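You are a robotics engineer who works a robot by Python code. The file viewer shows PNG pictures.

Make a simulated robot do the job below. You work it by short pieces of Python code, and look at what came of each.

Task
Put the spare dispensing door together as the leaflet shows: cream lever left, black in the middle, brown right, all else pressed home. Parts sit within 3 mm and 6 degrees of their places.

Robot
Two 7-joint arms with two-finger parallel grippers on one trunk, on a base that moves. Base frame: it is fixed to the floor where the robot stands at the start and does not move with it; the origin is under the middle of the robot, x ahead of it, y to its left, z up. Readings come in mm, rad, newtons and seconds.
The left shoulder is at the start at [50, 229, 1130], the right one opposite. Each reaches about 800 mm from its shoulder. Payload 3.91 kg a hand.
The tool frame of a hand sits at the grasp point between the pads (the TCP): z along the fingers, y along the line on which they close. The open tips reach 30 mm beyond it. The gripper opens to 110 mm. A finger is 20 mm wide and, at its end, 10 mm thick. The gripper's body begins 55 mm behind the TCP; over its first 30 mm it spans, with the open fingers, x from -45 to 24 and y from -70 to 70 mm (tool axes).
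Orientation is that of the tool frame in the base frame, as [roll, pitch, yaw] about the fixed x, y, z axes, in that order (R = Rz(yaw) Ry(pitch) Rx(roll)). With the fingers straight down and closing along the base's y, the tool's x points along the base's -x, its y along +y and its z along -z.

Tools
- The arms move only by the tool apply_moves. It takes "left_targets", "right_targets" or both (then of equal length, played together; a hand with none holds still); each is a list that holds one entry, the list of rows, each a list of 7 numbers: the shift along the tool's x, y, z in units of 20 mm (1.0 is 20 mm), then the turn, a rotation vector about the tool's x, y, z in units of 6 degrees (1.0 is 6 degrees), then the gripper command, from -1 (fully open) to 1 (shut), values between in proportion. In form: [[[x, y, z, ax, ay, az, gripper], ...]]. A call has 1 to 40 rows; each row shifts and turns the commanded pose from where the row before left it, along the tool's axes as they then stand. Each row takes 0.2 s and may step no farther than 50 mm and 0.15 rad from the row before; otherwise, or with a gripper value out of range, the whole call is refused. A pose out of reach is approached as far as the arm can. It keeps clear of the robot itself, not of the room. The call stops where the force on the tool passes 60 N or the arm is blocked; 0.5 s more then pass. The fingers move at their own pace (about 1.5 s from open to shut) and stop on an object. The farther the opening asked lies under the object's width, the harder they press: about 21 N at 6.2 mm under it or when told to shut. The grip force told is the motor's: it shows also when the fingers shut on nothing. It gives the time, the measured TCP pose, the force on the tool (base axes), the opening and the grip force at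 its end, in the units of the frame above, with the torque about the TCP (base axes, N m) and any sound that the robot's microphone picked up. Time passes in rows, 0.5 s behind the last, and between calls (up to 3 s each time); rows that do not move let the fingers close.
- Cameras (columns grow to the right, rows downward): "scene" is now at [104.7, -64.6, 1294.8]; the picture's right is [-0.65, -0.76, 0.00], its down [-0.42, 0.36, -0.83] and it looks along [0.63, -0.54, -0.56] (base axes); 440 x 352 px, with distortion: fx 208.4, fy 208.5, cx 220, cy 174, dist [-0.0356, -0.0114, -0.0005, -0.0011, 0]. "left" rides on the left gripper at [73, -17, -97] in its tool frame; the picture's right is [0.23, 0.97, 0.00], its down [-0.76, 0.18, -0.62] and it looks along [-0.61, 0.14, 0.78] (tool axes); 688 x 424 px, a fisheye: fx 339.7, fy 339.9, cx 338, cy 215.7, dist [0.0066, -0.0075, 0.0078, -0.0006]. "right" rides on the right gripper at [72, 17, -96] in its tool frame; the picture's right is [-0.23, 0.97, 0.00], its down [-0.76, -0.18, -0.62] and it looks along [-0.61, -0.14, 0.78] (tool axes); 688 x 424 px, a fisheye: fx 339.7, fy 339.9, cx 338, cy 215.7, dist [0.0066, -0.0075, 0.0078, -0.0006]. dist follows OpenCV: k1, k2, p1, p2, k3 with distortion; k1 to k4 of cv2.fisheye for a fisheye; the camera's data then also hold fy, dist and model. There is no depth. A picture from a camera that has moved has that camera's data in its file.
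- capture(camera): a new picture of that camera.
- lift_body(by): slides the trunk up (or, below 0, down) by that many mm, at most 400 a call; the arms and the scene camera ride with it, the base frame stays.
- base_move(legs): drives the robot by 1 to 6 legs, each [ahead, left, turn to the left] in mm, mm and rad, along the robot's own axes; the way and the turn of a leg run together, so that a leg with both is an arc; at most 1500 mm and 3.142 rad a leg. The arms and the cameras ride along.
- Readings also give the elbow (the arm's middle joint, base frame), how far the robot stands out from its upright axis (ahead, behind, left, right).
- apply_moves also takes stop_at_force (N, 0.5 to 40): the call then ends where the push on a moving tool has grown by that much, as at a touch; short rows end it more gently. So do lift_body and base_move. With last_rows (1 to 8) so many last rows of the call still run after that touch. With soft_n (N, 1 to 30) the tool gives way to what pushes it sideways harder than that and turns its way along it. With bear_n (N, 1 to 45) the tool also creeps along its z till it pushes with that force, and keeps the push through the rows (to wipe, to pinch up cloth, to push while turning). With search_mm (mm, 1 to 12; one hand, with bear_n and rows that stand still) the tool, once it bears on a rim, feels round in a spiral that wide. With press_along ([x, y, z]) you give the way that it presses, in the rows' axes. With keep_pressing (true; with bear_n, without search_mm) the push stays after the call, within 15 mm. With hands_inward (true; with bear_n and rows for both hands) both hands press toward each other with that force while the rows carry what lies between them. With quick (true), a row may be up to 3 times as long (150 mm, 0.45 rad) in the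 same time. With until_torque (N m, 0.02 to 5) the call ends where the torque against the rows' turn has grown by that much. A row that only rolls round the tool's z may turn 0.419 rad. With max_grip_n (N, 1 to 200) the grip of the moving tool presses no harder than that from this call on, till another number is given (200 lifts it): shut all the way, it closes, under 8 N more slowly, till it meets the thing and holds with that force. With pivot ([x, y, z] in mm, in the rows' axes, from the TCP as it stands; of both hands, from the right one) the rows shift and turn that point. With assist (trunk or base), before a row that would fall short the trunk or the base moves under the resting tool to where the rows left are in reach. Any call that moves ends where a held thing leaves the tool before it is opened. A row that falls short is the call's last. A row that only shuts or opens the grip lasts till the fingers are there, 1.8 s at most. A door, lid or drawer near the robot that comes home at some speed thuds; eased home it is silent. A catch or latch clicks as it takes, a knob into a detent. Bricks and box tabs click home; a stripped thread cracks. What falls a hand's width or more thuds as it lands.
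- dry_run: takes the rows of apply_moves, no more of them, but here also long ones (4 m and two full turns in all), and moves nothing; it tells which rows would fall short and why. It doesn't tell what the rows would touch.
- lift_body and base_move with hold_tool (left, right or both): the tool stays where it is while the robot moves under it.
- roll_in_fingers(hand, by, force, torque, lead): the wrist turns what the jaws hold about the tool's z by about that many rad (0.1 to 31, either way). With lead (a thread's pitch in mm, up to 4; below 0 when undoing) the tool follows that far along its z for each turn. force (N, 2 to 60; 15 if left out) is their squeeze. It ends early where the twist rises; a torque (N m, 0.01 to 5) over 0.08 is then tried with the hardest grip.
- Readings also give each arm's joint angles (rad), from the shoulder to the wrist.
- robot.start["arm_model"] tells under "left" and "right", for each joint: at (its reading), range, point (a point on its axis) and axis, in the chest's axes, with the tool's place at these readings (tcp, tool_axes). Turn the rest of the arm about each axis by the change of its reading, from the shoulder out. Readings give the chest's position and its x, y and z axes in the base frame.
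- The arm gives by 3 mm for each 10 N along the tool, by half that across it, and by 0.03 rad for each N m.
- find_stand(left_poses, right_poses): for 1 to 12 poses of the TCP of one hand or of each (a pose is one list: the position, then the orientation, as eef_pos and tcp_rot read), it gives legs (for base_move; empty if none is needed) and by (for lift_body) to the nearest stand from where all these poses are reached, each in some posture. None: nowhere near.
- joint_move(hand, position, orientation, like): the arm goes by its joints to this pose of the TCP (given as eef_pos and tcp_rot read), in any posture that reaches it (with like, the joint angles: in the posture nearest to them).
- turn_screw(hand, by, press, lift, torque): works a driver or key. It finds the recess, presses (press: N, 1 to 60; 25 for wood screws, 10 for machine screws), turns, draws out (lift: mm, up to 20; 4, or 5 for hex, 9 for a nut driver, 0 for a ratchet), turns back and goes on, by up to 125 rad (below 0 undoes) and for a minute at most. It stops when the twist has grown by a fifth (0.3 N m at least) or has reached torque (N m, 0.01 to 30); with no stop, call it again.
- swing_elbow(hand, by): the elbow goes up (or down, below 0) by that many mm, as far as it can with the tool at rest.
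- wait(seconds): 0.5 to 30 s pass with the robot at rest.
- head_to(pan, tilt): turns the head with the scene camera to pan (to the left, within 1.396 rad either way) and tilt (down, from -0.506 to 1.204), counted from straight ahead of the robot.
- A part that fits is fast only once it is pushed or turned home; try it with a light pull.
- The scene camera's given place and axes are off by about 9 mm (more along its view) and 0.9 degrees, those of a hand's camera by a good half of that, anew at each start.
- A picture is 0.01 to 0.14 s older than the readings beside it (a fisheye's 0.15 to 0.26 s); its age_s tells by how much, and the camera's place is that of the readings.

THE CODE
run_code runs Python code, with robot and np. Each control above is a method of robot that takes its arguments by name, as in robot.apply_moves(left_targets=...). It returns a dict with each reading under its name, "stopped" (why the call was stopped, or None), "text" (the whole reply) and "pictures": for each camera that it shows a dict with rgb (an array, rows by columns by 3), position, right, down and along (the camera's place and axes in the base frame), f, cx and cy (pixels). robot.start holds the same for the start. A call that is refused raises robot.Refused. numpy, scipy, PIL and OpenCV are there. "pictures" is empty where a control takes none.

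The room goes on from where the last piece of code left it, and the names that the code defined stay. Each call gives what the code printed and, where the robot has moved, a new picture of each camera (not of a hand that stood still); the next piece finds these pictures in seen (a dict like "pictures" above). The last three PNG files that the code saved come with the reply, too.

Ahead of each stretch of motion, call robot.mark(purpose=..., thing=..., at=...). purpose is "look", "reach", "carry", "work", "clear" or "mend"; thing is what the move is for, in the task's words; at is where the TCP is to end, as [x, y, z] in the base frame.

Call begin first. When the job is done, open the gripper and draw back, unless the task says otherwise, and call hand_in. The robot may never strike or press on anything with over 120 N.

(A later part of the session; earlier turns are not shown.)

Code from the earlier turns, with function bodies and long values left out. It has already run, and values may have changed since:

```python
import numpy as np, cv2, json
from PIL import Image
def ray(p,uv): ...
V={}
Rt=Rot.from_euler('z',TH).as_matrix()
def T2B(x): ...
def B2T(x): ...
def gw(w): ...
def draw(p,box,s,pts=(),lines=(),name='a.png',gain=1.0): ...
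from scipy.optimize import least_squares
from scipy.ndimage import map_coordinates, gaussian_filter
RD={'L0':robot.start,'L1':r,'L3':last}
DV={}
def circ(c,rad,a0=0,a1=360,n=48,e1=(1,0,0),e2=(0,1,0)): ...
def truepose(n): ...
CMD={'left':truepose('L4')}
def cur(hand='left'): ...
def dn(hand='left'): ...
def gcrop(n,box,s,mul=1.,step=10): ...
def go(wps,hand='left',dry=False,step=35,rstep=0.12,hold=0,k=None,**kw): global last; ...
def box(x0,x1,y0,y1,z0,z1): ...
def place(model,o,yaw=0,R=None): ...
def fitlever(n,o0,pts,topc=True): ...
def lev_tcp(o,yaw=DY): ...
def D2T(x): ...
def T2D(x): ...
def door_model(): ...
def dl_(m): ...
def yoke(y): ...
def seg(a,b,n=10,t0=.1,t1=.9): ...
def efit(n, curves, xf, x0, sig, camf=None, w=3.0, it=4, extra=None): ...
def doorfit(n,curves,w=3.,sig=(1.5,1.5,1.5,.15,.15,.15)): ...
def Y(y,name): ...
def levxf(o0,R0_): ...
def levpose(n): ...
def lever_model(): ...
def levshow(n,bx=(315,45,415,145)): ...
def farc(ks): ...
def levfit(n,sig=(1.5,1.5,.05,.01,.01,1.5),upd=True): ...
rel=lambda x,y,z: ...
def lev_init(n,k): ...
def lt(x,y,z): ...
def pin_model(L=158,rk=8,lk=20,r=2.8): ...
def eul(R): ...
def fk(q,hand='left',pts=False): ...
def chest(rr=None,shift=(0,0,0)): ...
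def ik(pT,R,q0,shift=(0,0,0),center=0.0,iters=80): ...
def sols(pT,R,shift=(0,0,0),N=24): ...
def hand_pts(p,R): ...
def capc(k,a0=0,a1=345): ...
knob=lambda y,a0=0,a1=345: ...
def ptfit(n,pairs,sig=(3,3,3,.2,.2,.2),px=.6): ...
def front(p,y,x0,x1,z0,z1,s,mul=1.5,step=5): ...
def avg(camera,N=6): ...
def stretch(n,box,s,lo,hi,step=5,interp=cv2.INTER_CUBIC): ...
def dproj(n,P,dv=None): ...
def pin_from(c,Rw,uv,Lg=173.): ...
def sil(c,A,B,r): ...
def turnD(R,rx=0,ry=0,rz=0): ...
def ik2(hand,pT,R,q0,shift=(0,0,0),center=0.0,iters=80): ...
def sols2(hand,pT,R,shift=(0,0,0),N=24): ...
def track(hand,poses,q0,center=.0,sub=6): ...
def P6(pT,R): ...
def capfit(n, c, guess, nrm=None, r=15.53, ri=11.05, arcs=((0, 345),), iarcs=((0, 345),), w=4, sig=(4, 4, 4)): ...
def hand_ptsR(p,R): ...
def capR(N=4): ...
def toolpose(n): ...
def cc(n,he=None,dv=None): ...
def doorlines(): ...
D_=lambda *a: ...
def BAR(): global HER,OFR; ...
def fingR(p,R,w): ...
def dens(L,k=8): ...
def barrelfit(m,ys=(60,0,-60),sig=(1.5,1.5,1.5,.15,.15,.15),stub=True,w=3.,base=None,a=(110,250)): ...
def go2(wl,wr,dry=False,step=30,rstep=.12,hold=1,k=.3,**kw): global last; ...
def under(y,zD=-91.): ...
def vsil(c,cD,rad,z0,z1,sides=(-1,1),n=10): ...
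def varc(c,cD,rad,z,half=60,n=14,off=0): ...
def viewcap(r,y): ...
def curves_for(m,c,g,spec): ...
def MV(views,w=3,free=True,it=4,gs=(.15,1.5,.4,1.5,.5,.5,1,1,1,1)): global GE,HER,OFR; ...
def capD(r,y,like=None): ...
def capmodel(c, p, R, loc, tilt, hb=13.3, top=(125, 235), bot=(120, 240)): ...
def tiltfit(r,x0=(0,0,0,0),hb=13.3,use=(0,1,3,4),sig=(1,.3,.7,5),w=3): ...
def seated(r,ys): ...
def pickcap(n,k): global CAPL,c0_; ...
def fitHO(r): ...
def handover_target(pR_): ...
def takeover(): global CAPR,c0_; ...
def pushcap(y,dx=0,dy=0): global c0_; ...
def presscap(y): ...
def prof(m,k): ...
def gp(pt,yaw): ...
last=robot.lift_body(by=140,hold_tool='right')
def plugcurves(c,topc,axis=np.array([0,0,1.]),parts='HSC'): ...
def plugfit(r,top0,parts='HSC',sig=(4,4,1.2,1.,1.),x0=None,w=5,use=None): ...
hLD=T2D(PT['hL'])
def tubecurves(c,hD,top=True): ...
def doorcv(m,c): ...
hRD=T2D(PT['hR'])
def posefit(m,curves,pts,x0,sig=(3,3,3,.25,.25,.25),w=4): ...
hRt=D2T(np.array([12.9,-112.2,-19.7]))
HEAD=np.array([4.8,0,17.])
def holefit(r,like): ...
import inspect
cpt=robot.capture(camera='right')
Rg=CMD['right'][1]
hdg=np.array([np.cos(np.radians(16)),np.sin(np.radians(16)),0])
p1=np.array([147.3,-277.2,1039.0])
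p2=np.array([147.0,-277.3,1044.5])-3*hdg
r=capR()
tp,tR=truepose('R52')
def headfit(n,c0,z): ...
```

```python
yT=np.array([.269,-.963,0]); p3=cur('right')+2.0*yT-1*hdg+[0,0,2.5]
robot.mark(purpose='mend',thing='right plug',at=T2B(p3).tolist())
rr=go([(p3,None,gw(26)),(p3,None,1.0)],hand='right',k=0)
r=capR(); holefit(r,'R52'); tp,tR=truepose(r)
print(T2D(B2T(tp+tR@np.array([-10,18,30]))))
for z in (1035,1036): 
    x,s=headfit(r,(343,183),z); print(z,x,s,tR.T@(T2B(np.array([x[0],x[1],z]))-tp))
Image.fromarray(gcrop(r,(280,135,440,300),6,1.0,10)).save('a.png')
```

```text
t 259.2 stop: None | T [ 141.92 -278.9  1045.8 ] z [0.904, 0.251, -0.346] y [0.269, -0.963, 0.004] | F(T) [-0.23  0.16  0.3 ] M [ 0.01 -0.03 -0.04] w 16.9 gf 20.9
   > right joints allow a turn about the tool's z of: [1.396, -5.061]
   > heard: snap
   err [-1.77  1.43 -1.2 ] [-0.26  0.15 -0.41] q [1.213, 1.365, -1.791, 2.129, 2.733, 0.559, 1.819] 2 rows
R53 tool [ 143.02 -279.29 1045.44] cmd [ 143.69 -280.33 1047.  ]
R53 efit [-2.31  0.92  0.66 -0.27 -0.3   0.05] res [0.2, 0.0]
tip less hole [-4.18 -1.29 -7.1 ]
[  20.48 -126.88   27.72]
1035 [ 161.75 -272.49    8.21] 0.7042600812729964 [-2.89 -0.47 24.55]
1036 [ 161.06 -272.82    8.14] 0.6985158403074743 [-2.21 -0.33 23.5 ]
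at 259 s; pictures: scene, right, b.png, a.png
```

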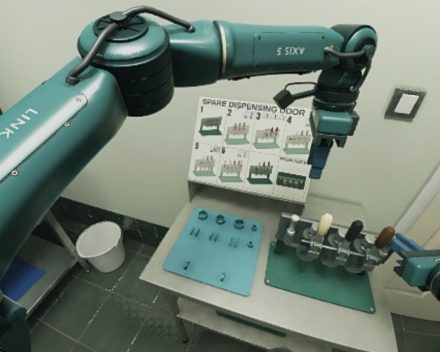

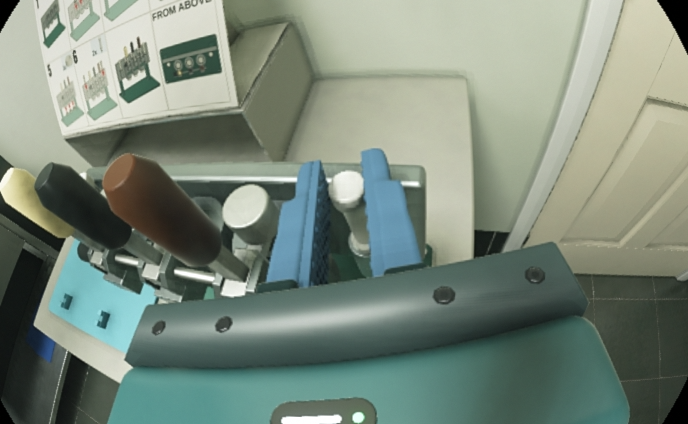

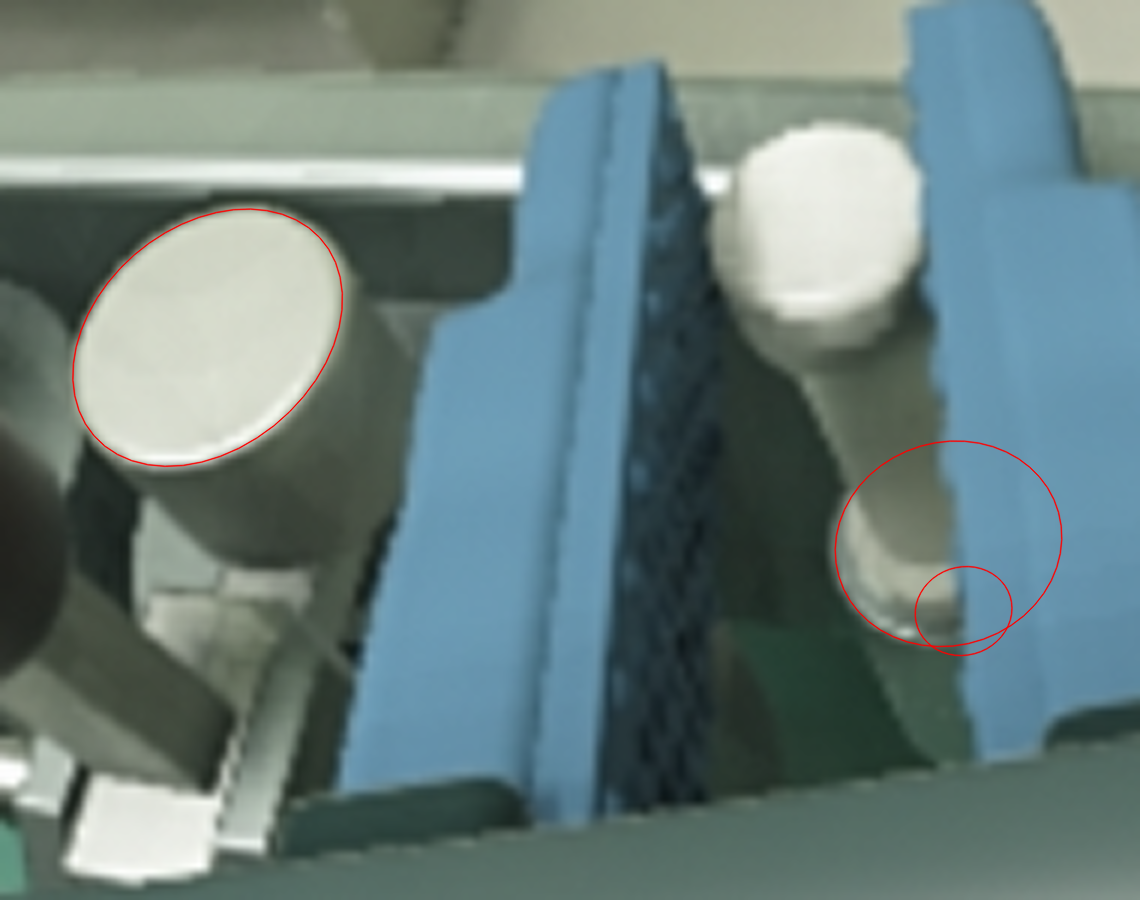

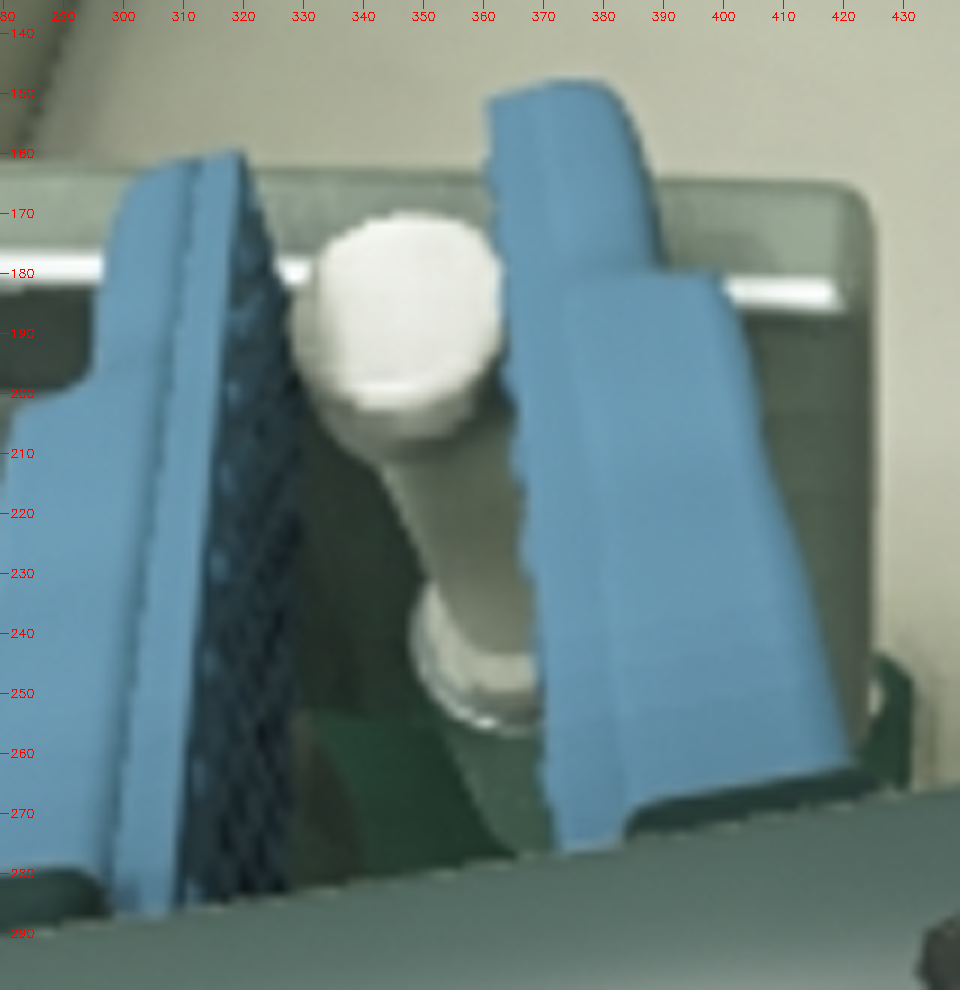

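```python
cb_=cur('right')
robot.mark(purpose='work',thing='right plug',at=T2B(cb_+[0,0,-2]).tolist())
rr=go([(None,None,None)],hand='right',k=0,hold=5,bear_n=14,press_along=dn('right'))
print(np.array(rr['right_mean force'])@Rt,np.array(rr['right_moment'])@Rt)
r=capR(); holefit(r,'R53'); tp,tR=truepose(r)
print(B2T(tp),T2D(B2T(tp+tR@np.array([-10,18,30]))))
Image.fromarray(np.hstack([gcrop(n,(320,160,390,270),7,1.0,10) for n in ('R52','R53',r)])).save('a.png')
```

```text
t 260.6 stop: None | T [ 142.14 -278.96 1046.3 ] z [0.91, 0.25, -0.33] y [0.267, -0.964, 0.007] | F(T) [-1.94 -2.18 13.8 ] M [ 0.05 -0.24 -0.05] w 16.8 gf 21.4
   > right joints allow a turn about the tool's z of: [1.222, -5.061]
   err [-1.55  1.37 -0.7 ] [-0.22 -0.8  -0.49] q [1.19, 1.36, -1.78, 2.119, 2.681, 0.564, 1.859] 6 rows
[-1.29 -1.58 11.71] [ 0.05 -0.24 -0.05]
R54 tool [ 142.69 -278.83 1045.25] cmd [ 142.14 -278.96 1046.3 ]
R54 efit [-2.39 -0.72  0.88 -0.3  -0.27  0.03] res [0.0, 0.1]
tip less hole [-3.02 -2.52 -6.75]
[ 140.46 -279.97 1046.13] [  20.68 -128.1    28.26]
at 261 s; pictures: scene, b.png, a.png
```

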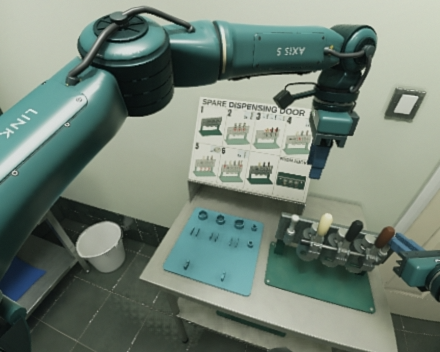

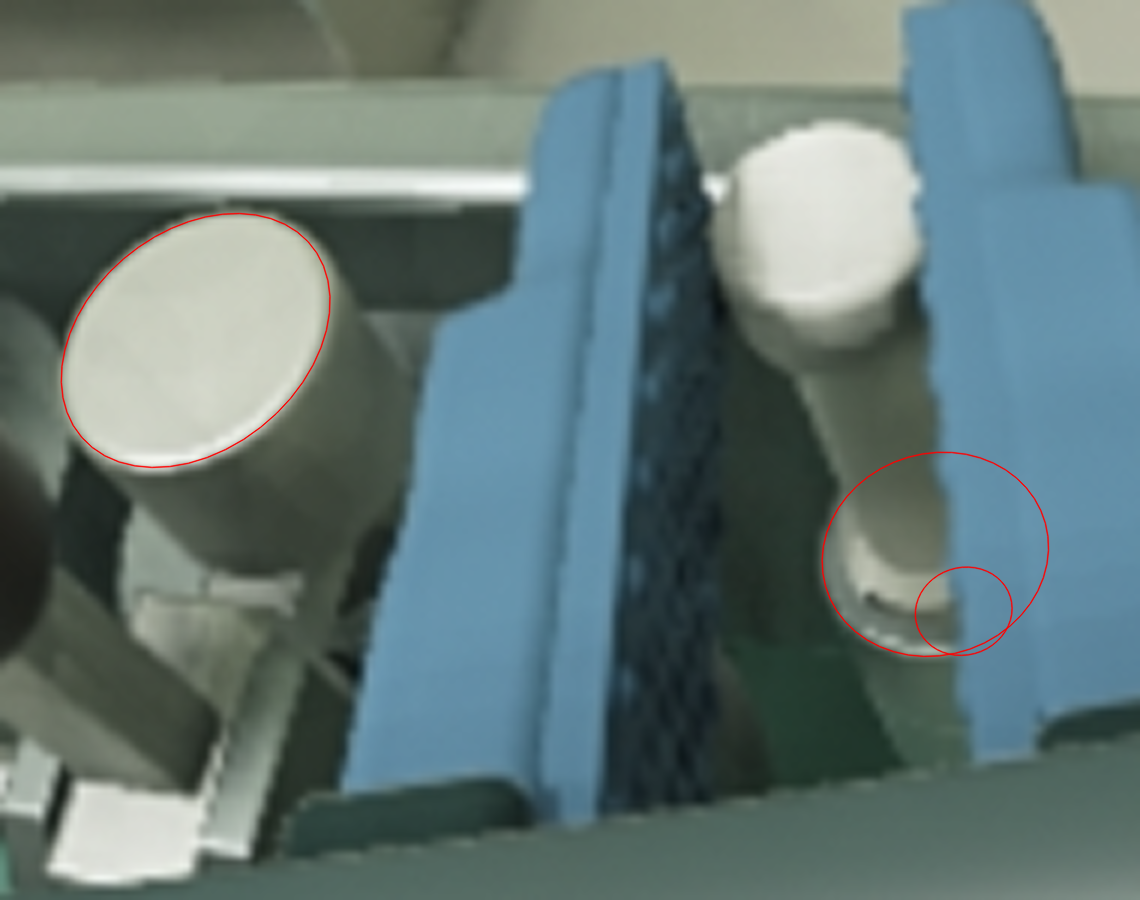

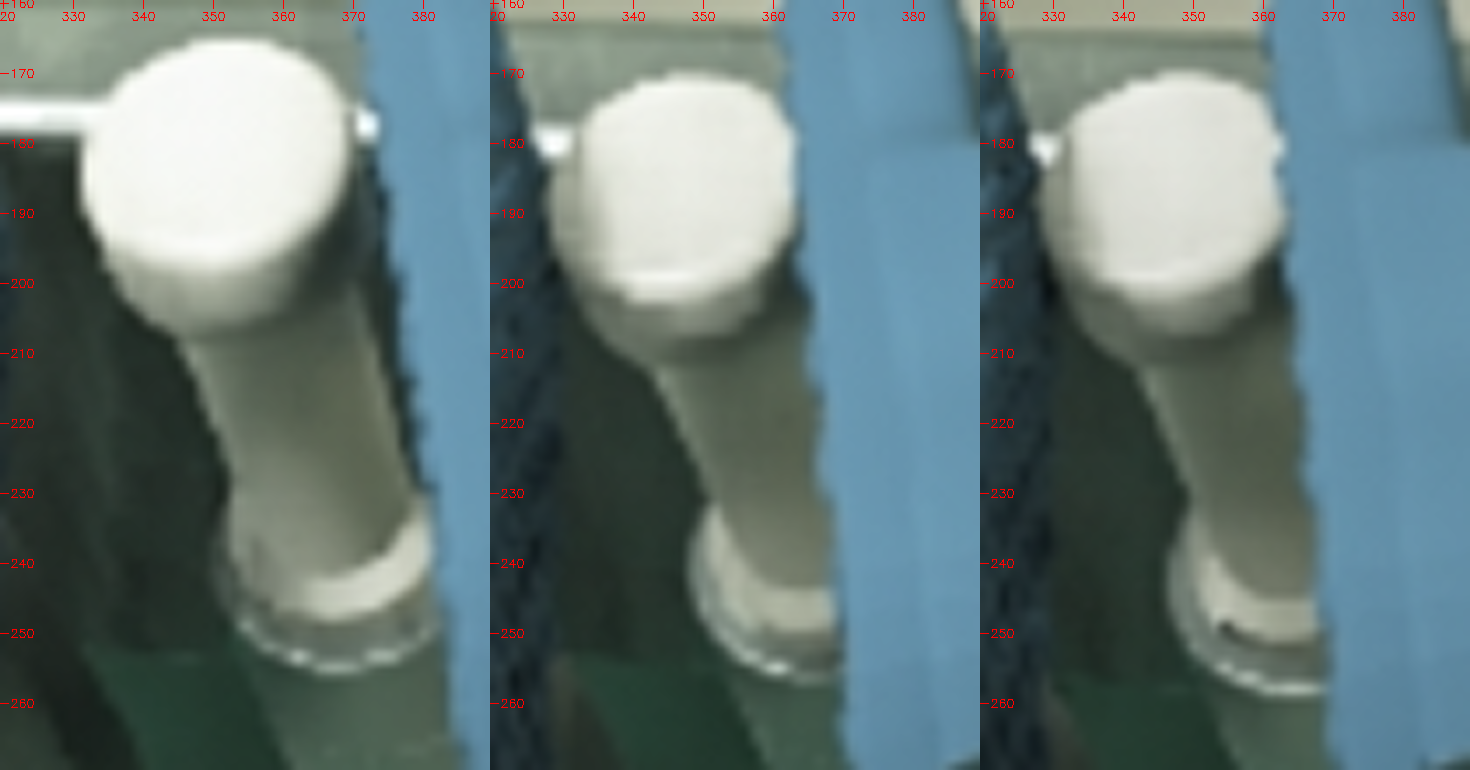

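```python
CMD['right']=(T2B(cb_+[0,0,-4.]),CMD['right'][1])
zT=np.array([.904,.251,-.346])
a0=cb_.copy(); a1=cb_-30*zT+[0,0,3]; a2=cb_-150*zT+[0,-40,10]
wr=[(a0,None,1.0),(a0,None,gw(30)),(a1,None,gw(30),15),(a2,None,-1.0,30)]
go(wr,hand='right',dry=True)
b1=cur('left')+[-110,50,20]
go([(b1,None,-1.0)],hand='left',dry=True)
print(a2,b1)
```

```text
10 rows; every row is in reach
4 rows; every row is in reach
[   8.09 -357.98 1108.9 ] [  52.58   -3.36 1228.8 ]
at 261 s; pictures: scene
```

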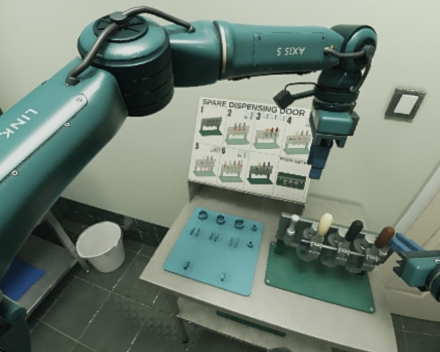

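```python
a2=cb_-135*zT+[0,-15,15]
wr=[(a0,None,1.0),(a0,None,gw(30)),(a1,None,gw(30),15),(a2,None,-1.0,22)]
b1=cur('left')+[-90,30,10]
wl=[(None,None,None),(None,None,None),(b1,None,-1.0,15)]
robot.mark(purpose='clear',thing='right plug',at=T2B(a2).tolist())
rr=go2(wl,wr,hold=2)
r=capR(6); V['Lz']=avg('left',6); RD['Lz']=last
Image.fromarray(V[r]['rgb']).resize((1376,848),Image.LANCZOS).save('a.png')
Image.fromarray(V['Lz']['rgb']).resize((1376,848),Image.LANCZOS).save('b.png')
Sx=avg('scene',8); Image.fromarray(Sx['rgb'][80:330,150:440]).resize((1160,1000),Image.LANCZOS).save('c.png')
```

```text
t 263.6 stop: None | T [  71.24  -25.05 1220.7 ] z [-0.012, -0.027, -1.0] y [0.999, 0.039, -0.013] | F(T) [0.11 0.53 0.8 ] M [ 0.01  0.   -0.03] w 109.9 gf 0.2
   > left joints allow a turn about the tool's z of: [5.934, -0.698]
   > right joints allow a turn about the tool's z of: [1.396, -5.934]
   err [-1.34 -1.7   1.9 ] [-0.06  0.05 -0.  ] q [2.065, 0.147, -1.756, 1.51, -1.061, 1.482, 2.896]
t 263.6 stop: None | T [  18.98 -327.19 1104.4 ] z [0.903, 0.25, -0.349] y [0.269, -0.963, 0.006] | F(T) [-0.7   0.48  0.6 ] M [-0.01 -0.    0.03] w 110.0 gf 0.1
   > left joints allow a turn about the tool's z of: [5.934, -0.698]
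   > right joints allow a turn about the tool's z of: [1.396, -5.934]
   err [-2.67  2.03 -4.31] [-0.46  0.33 -0.39] q [1.182, 1.923, -1.778, 2.487, 2.571, 0.36, 1.888]
R55 tool [  19.25 -327.   1104.02] cmd [  20.85 -328.61 1107.42]
at 264 s; pictures: scene, right, left, a.png, b.png, c.png
```

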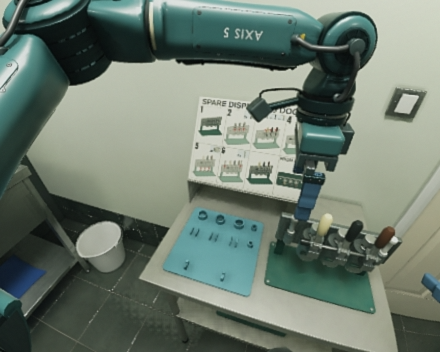

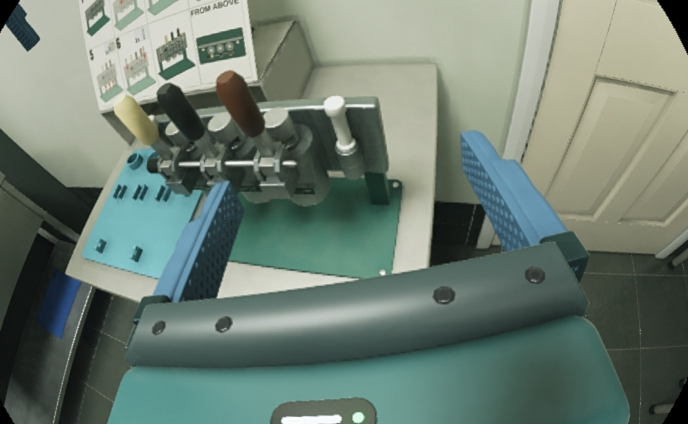

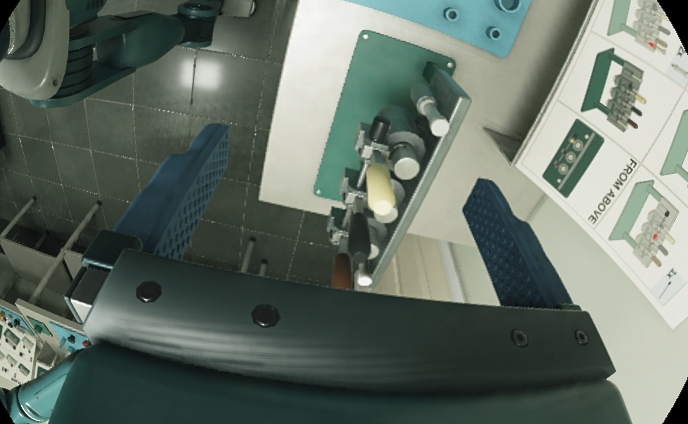

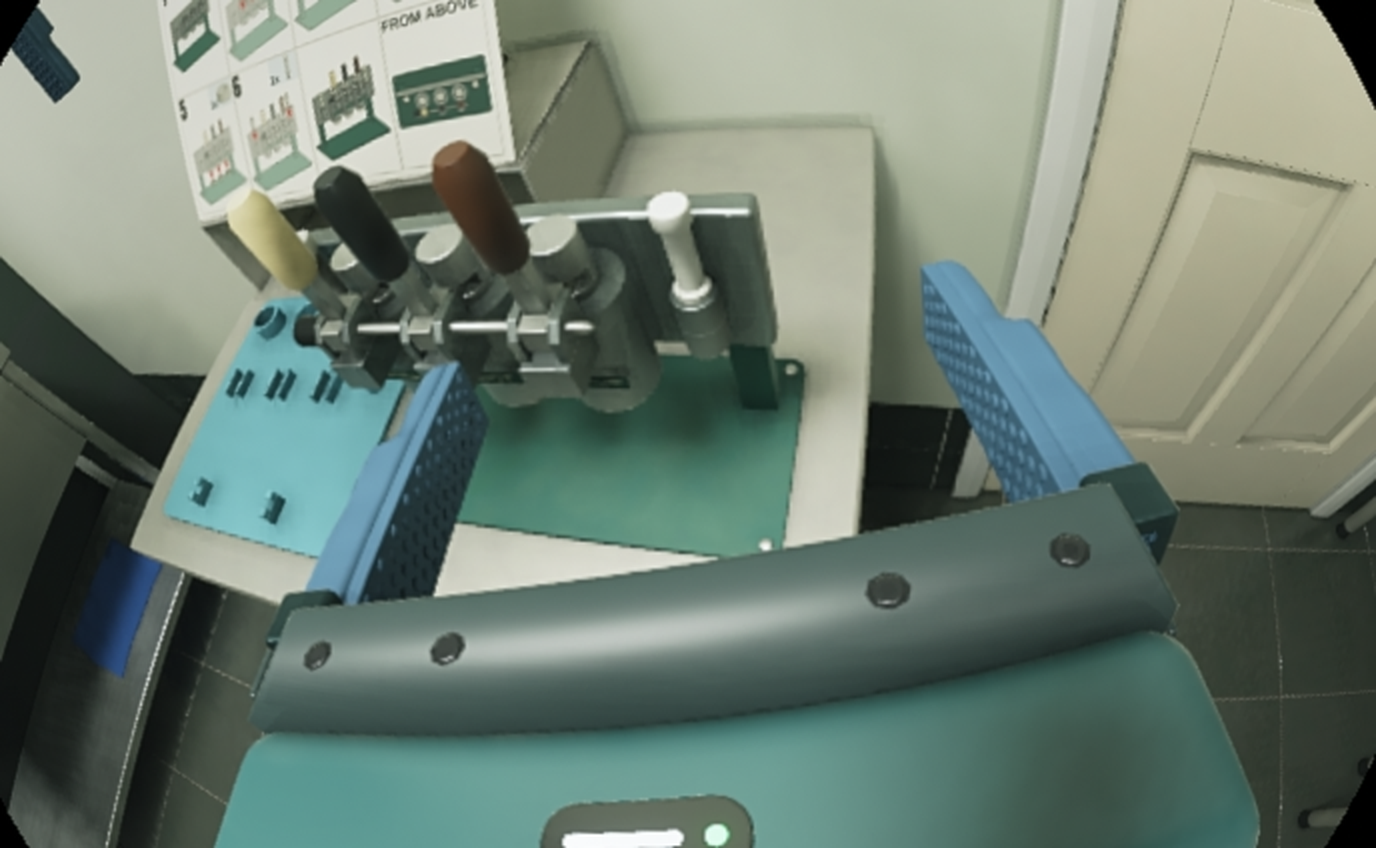

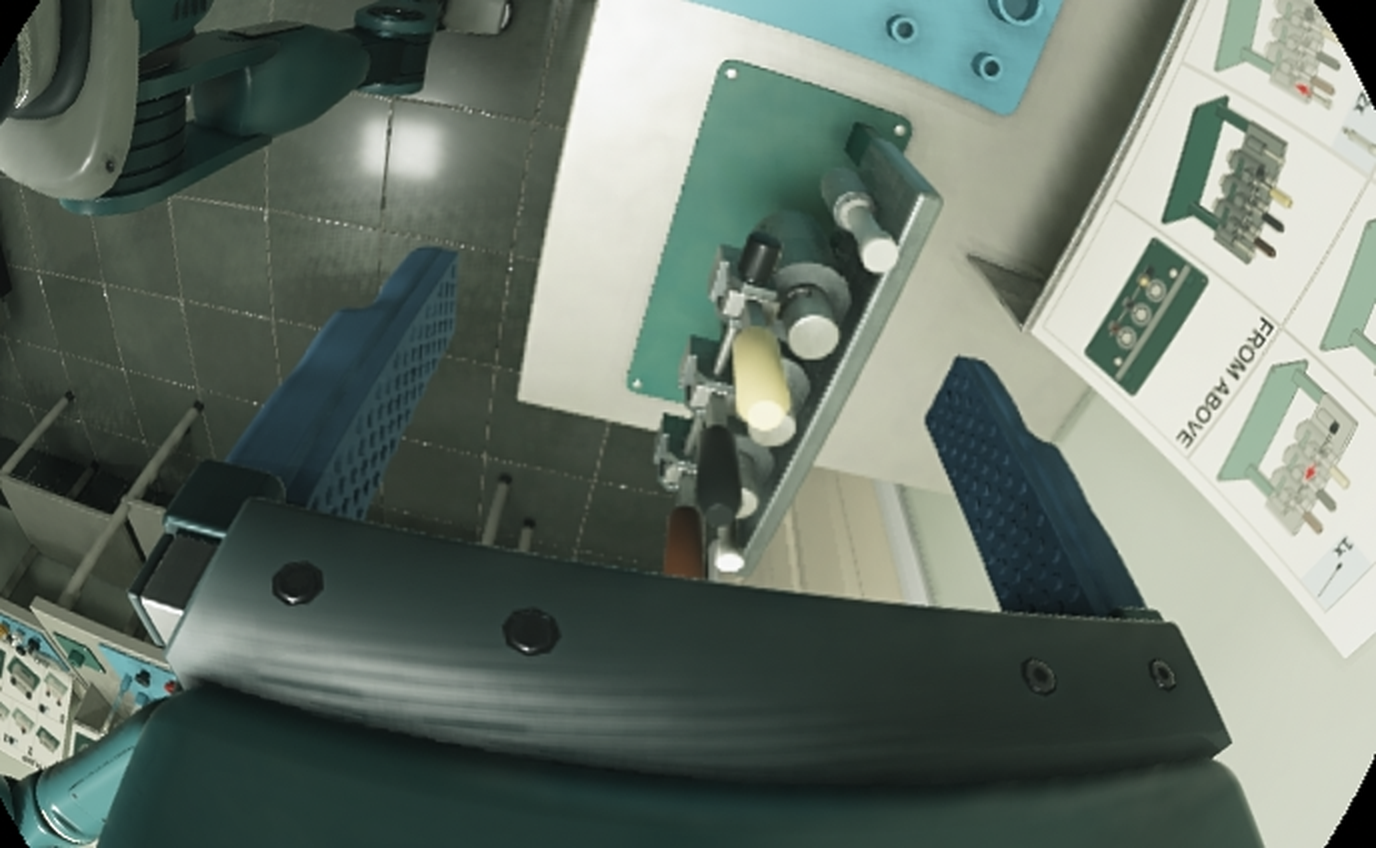

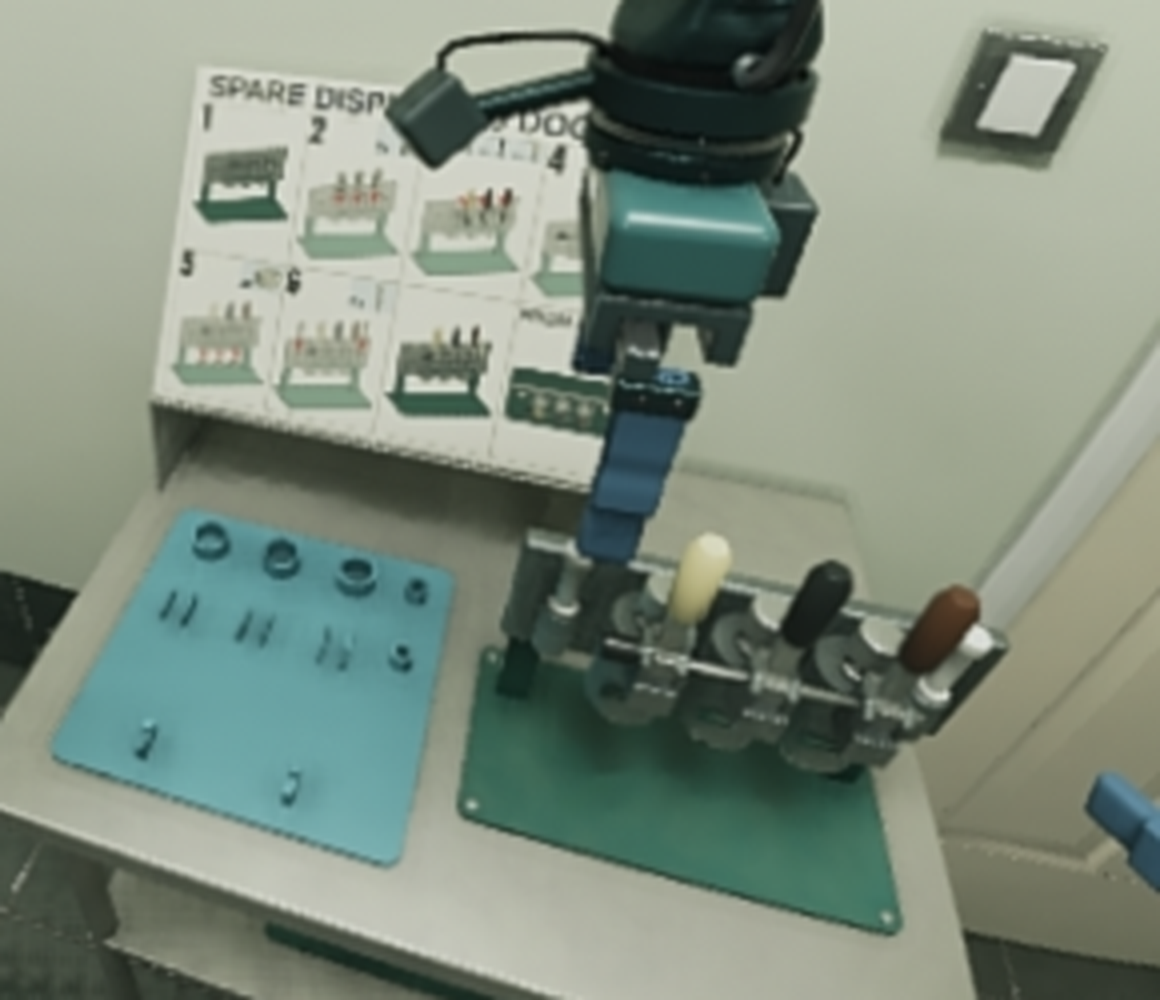

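```python
r='R55'
posefit(r,[T2B(circ(hRt,11.26,110,250,14)),T2B(circ(D2T((0,-60,34.2)),12.4,180,400,18))],[],DV['R52'].copy(),sig=(2,2,2,.2,.2,.2),w=3)
hL=D2T((12.9,112.2,-19.7))
Ls=[]
for h in (hRt,hL): Ls+=[T2B(circ(h,11.26)),T2B(circ(h+[0,0,55.3],8.5))]
Ls+=[T2B(circ(D2T((0,y,34.2)),12.4)) for y in (60,0,-60)]
i1=draw(cc(r),(255,85,395,195),7,lines=Ls,name=None); i0=draw(cc(r),(310,85,375,195),7,name=None)
Image.fromarray(np.hstack([i1,i0])).save('a.png')
draw(cc('Lz'),(330,60,480,300),4,lines=Ls,name='b.png')
draw(cc(r),(110,60,400,220),5,name='c.png')
```

```text
R55 efit [-2.48  1.72  1.39 -0.29 -0.32  0.08] res [0.1, 0.3]
at 264 s; pictures: a.png, b.png, c.png
```

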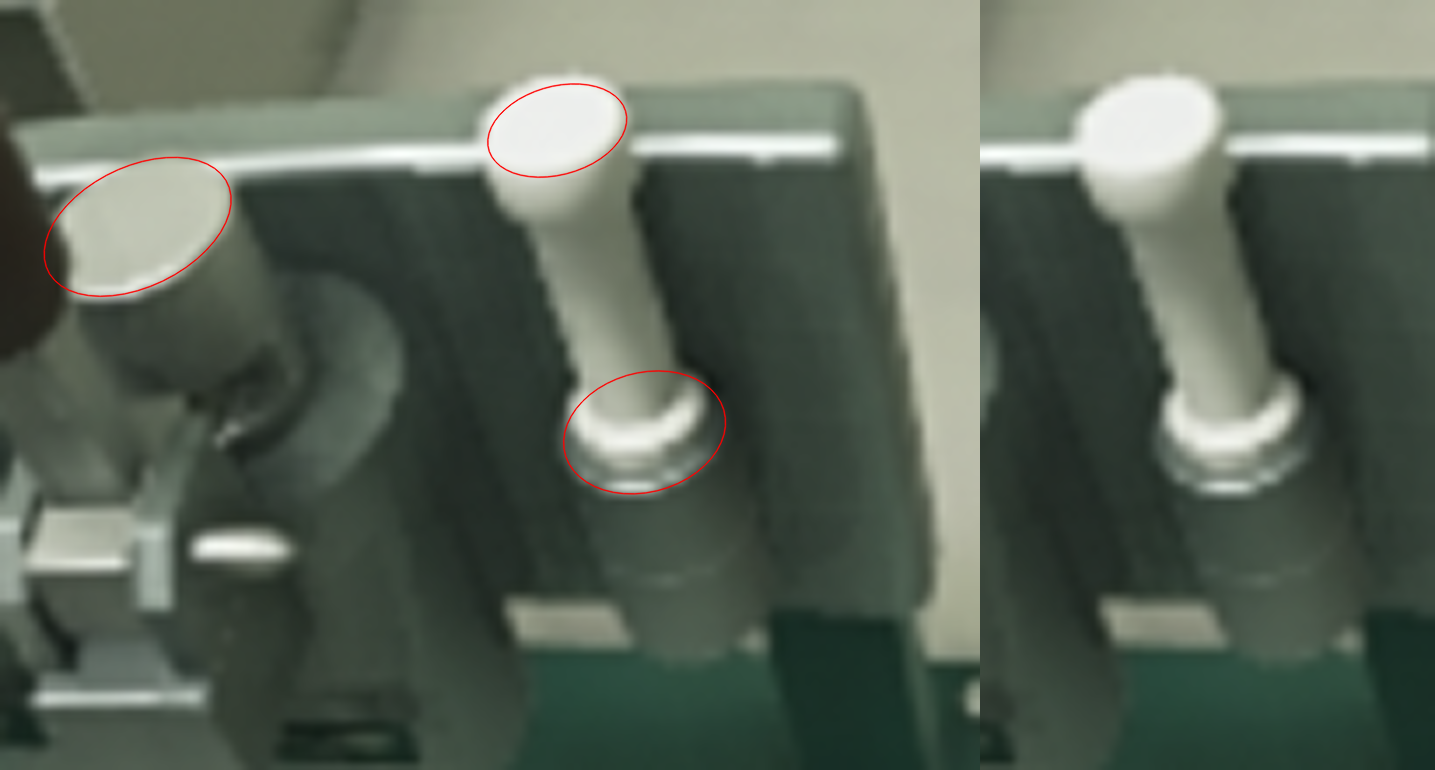

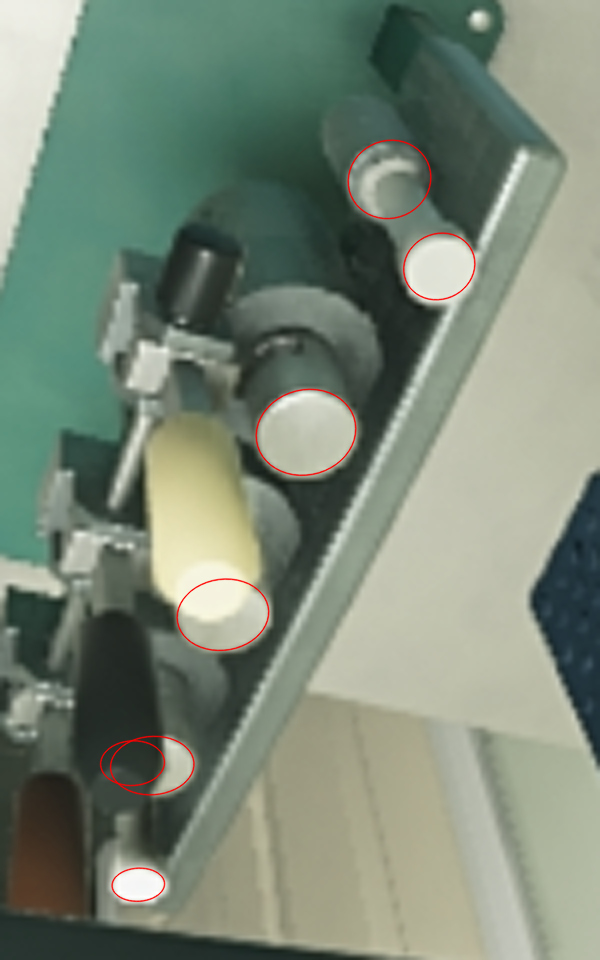

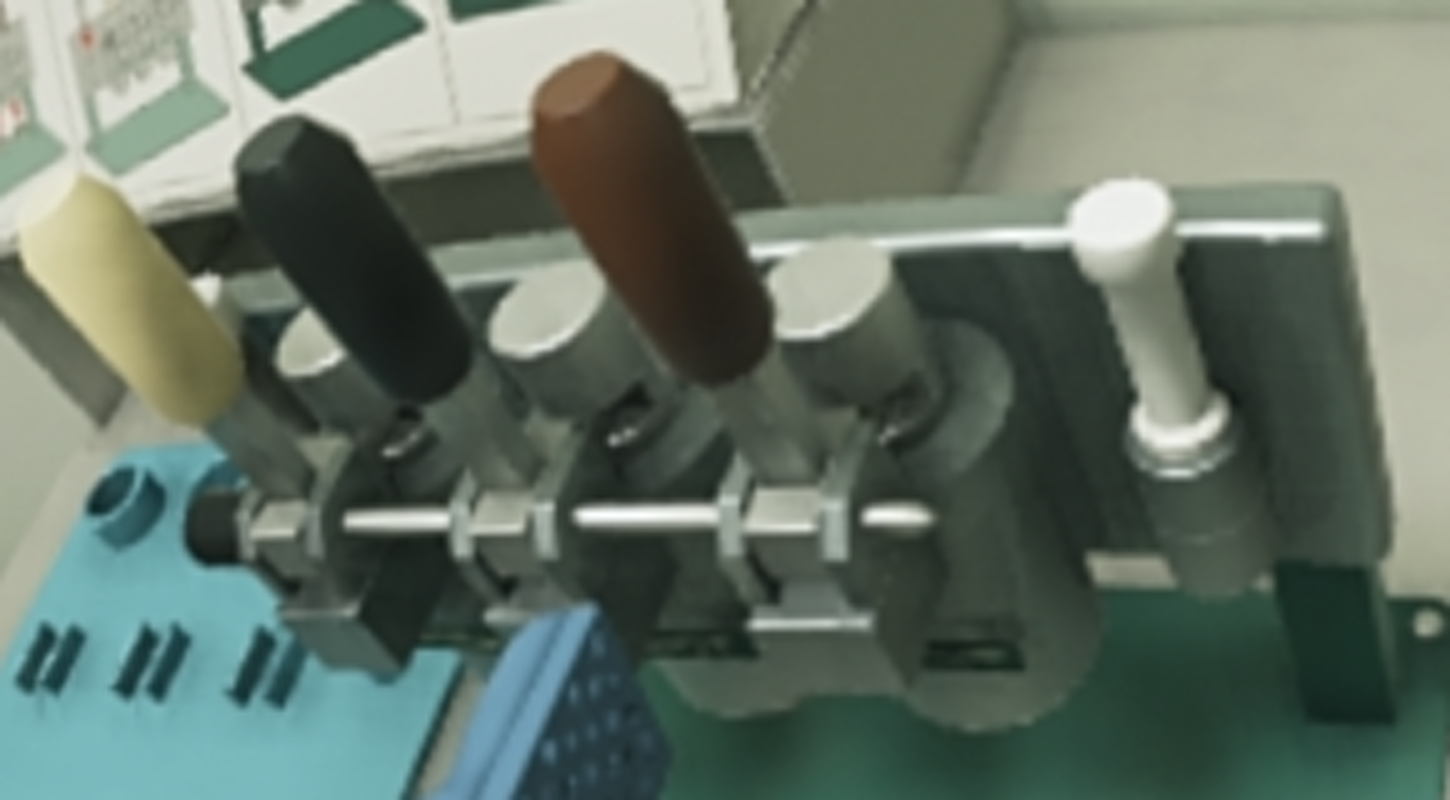

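Request:
hand_in()

```text
Handed in.
```

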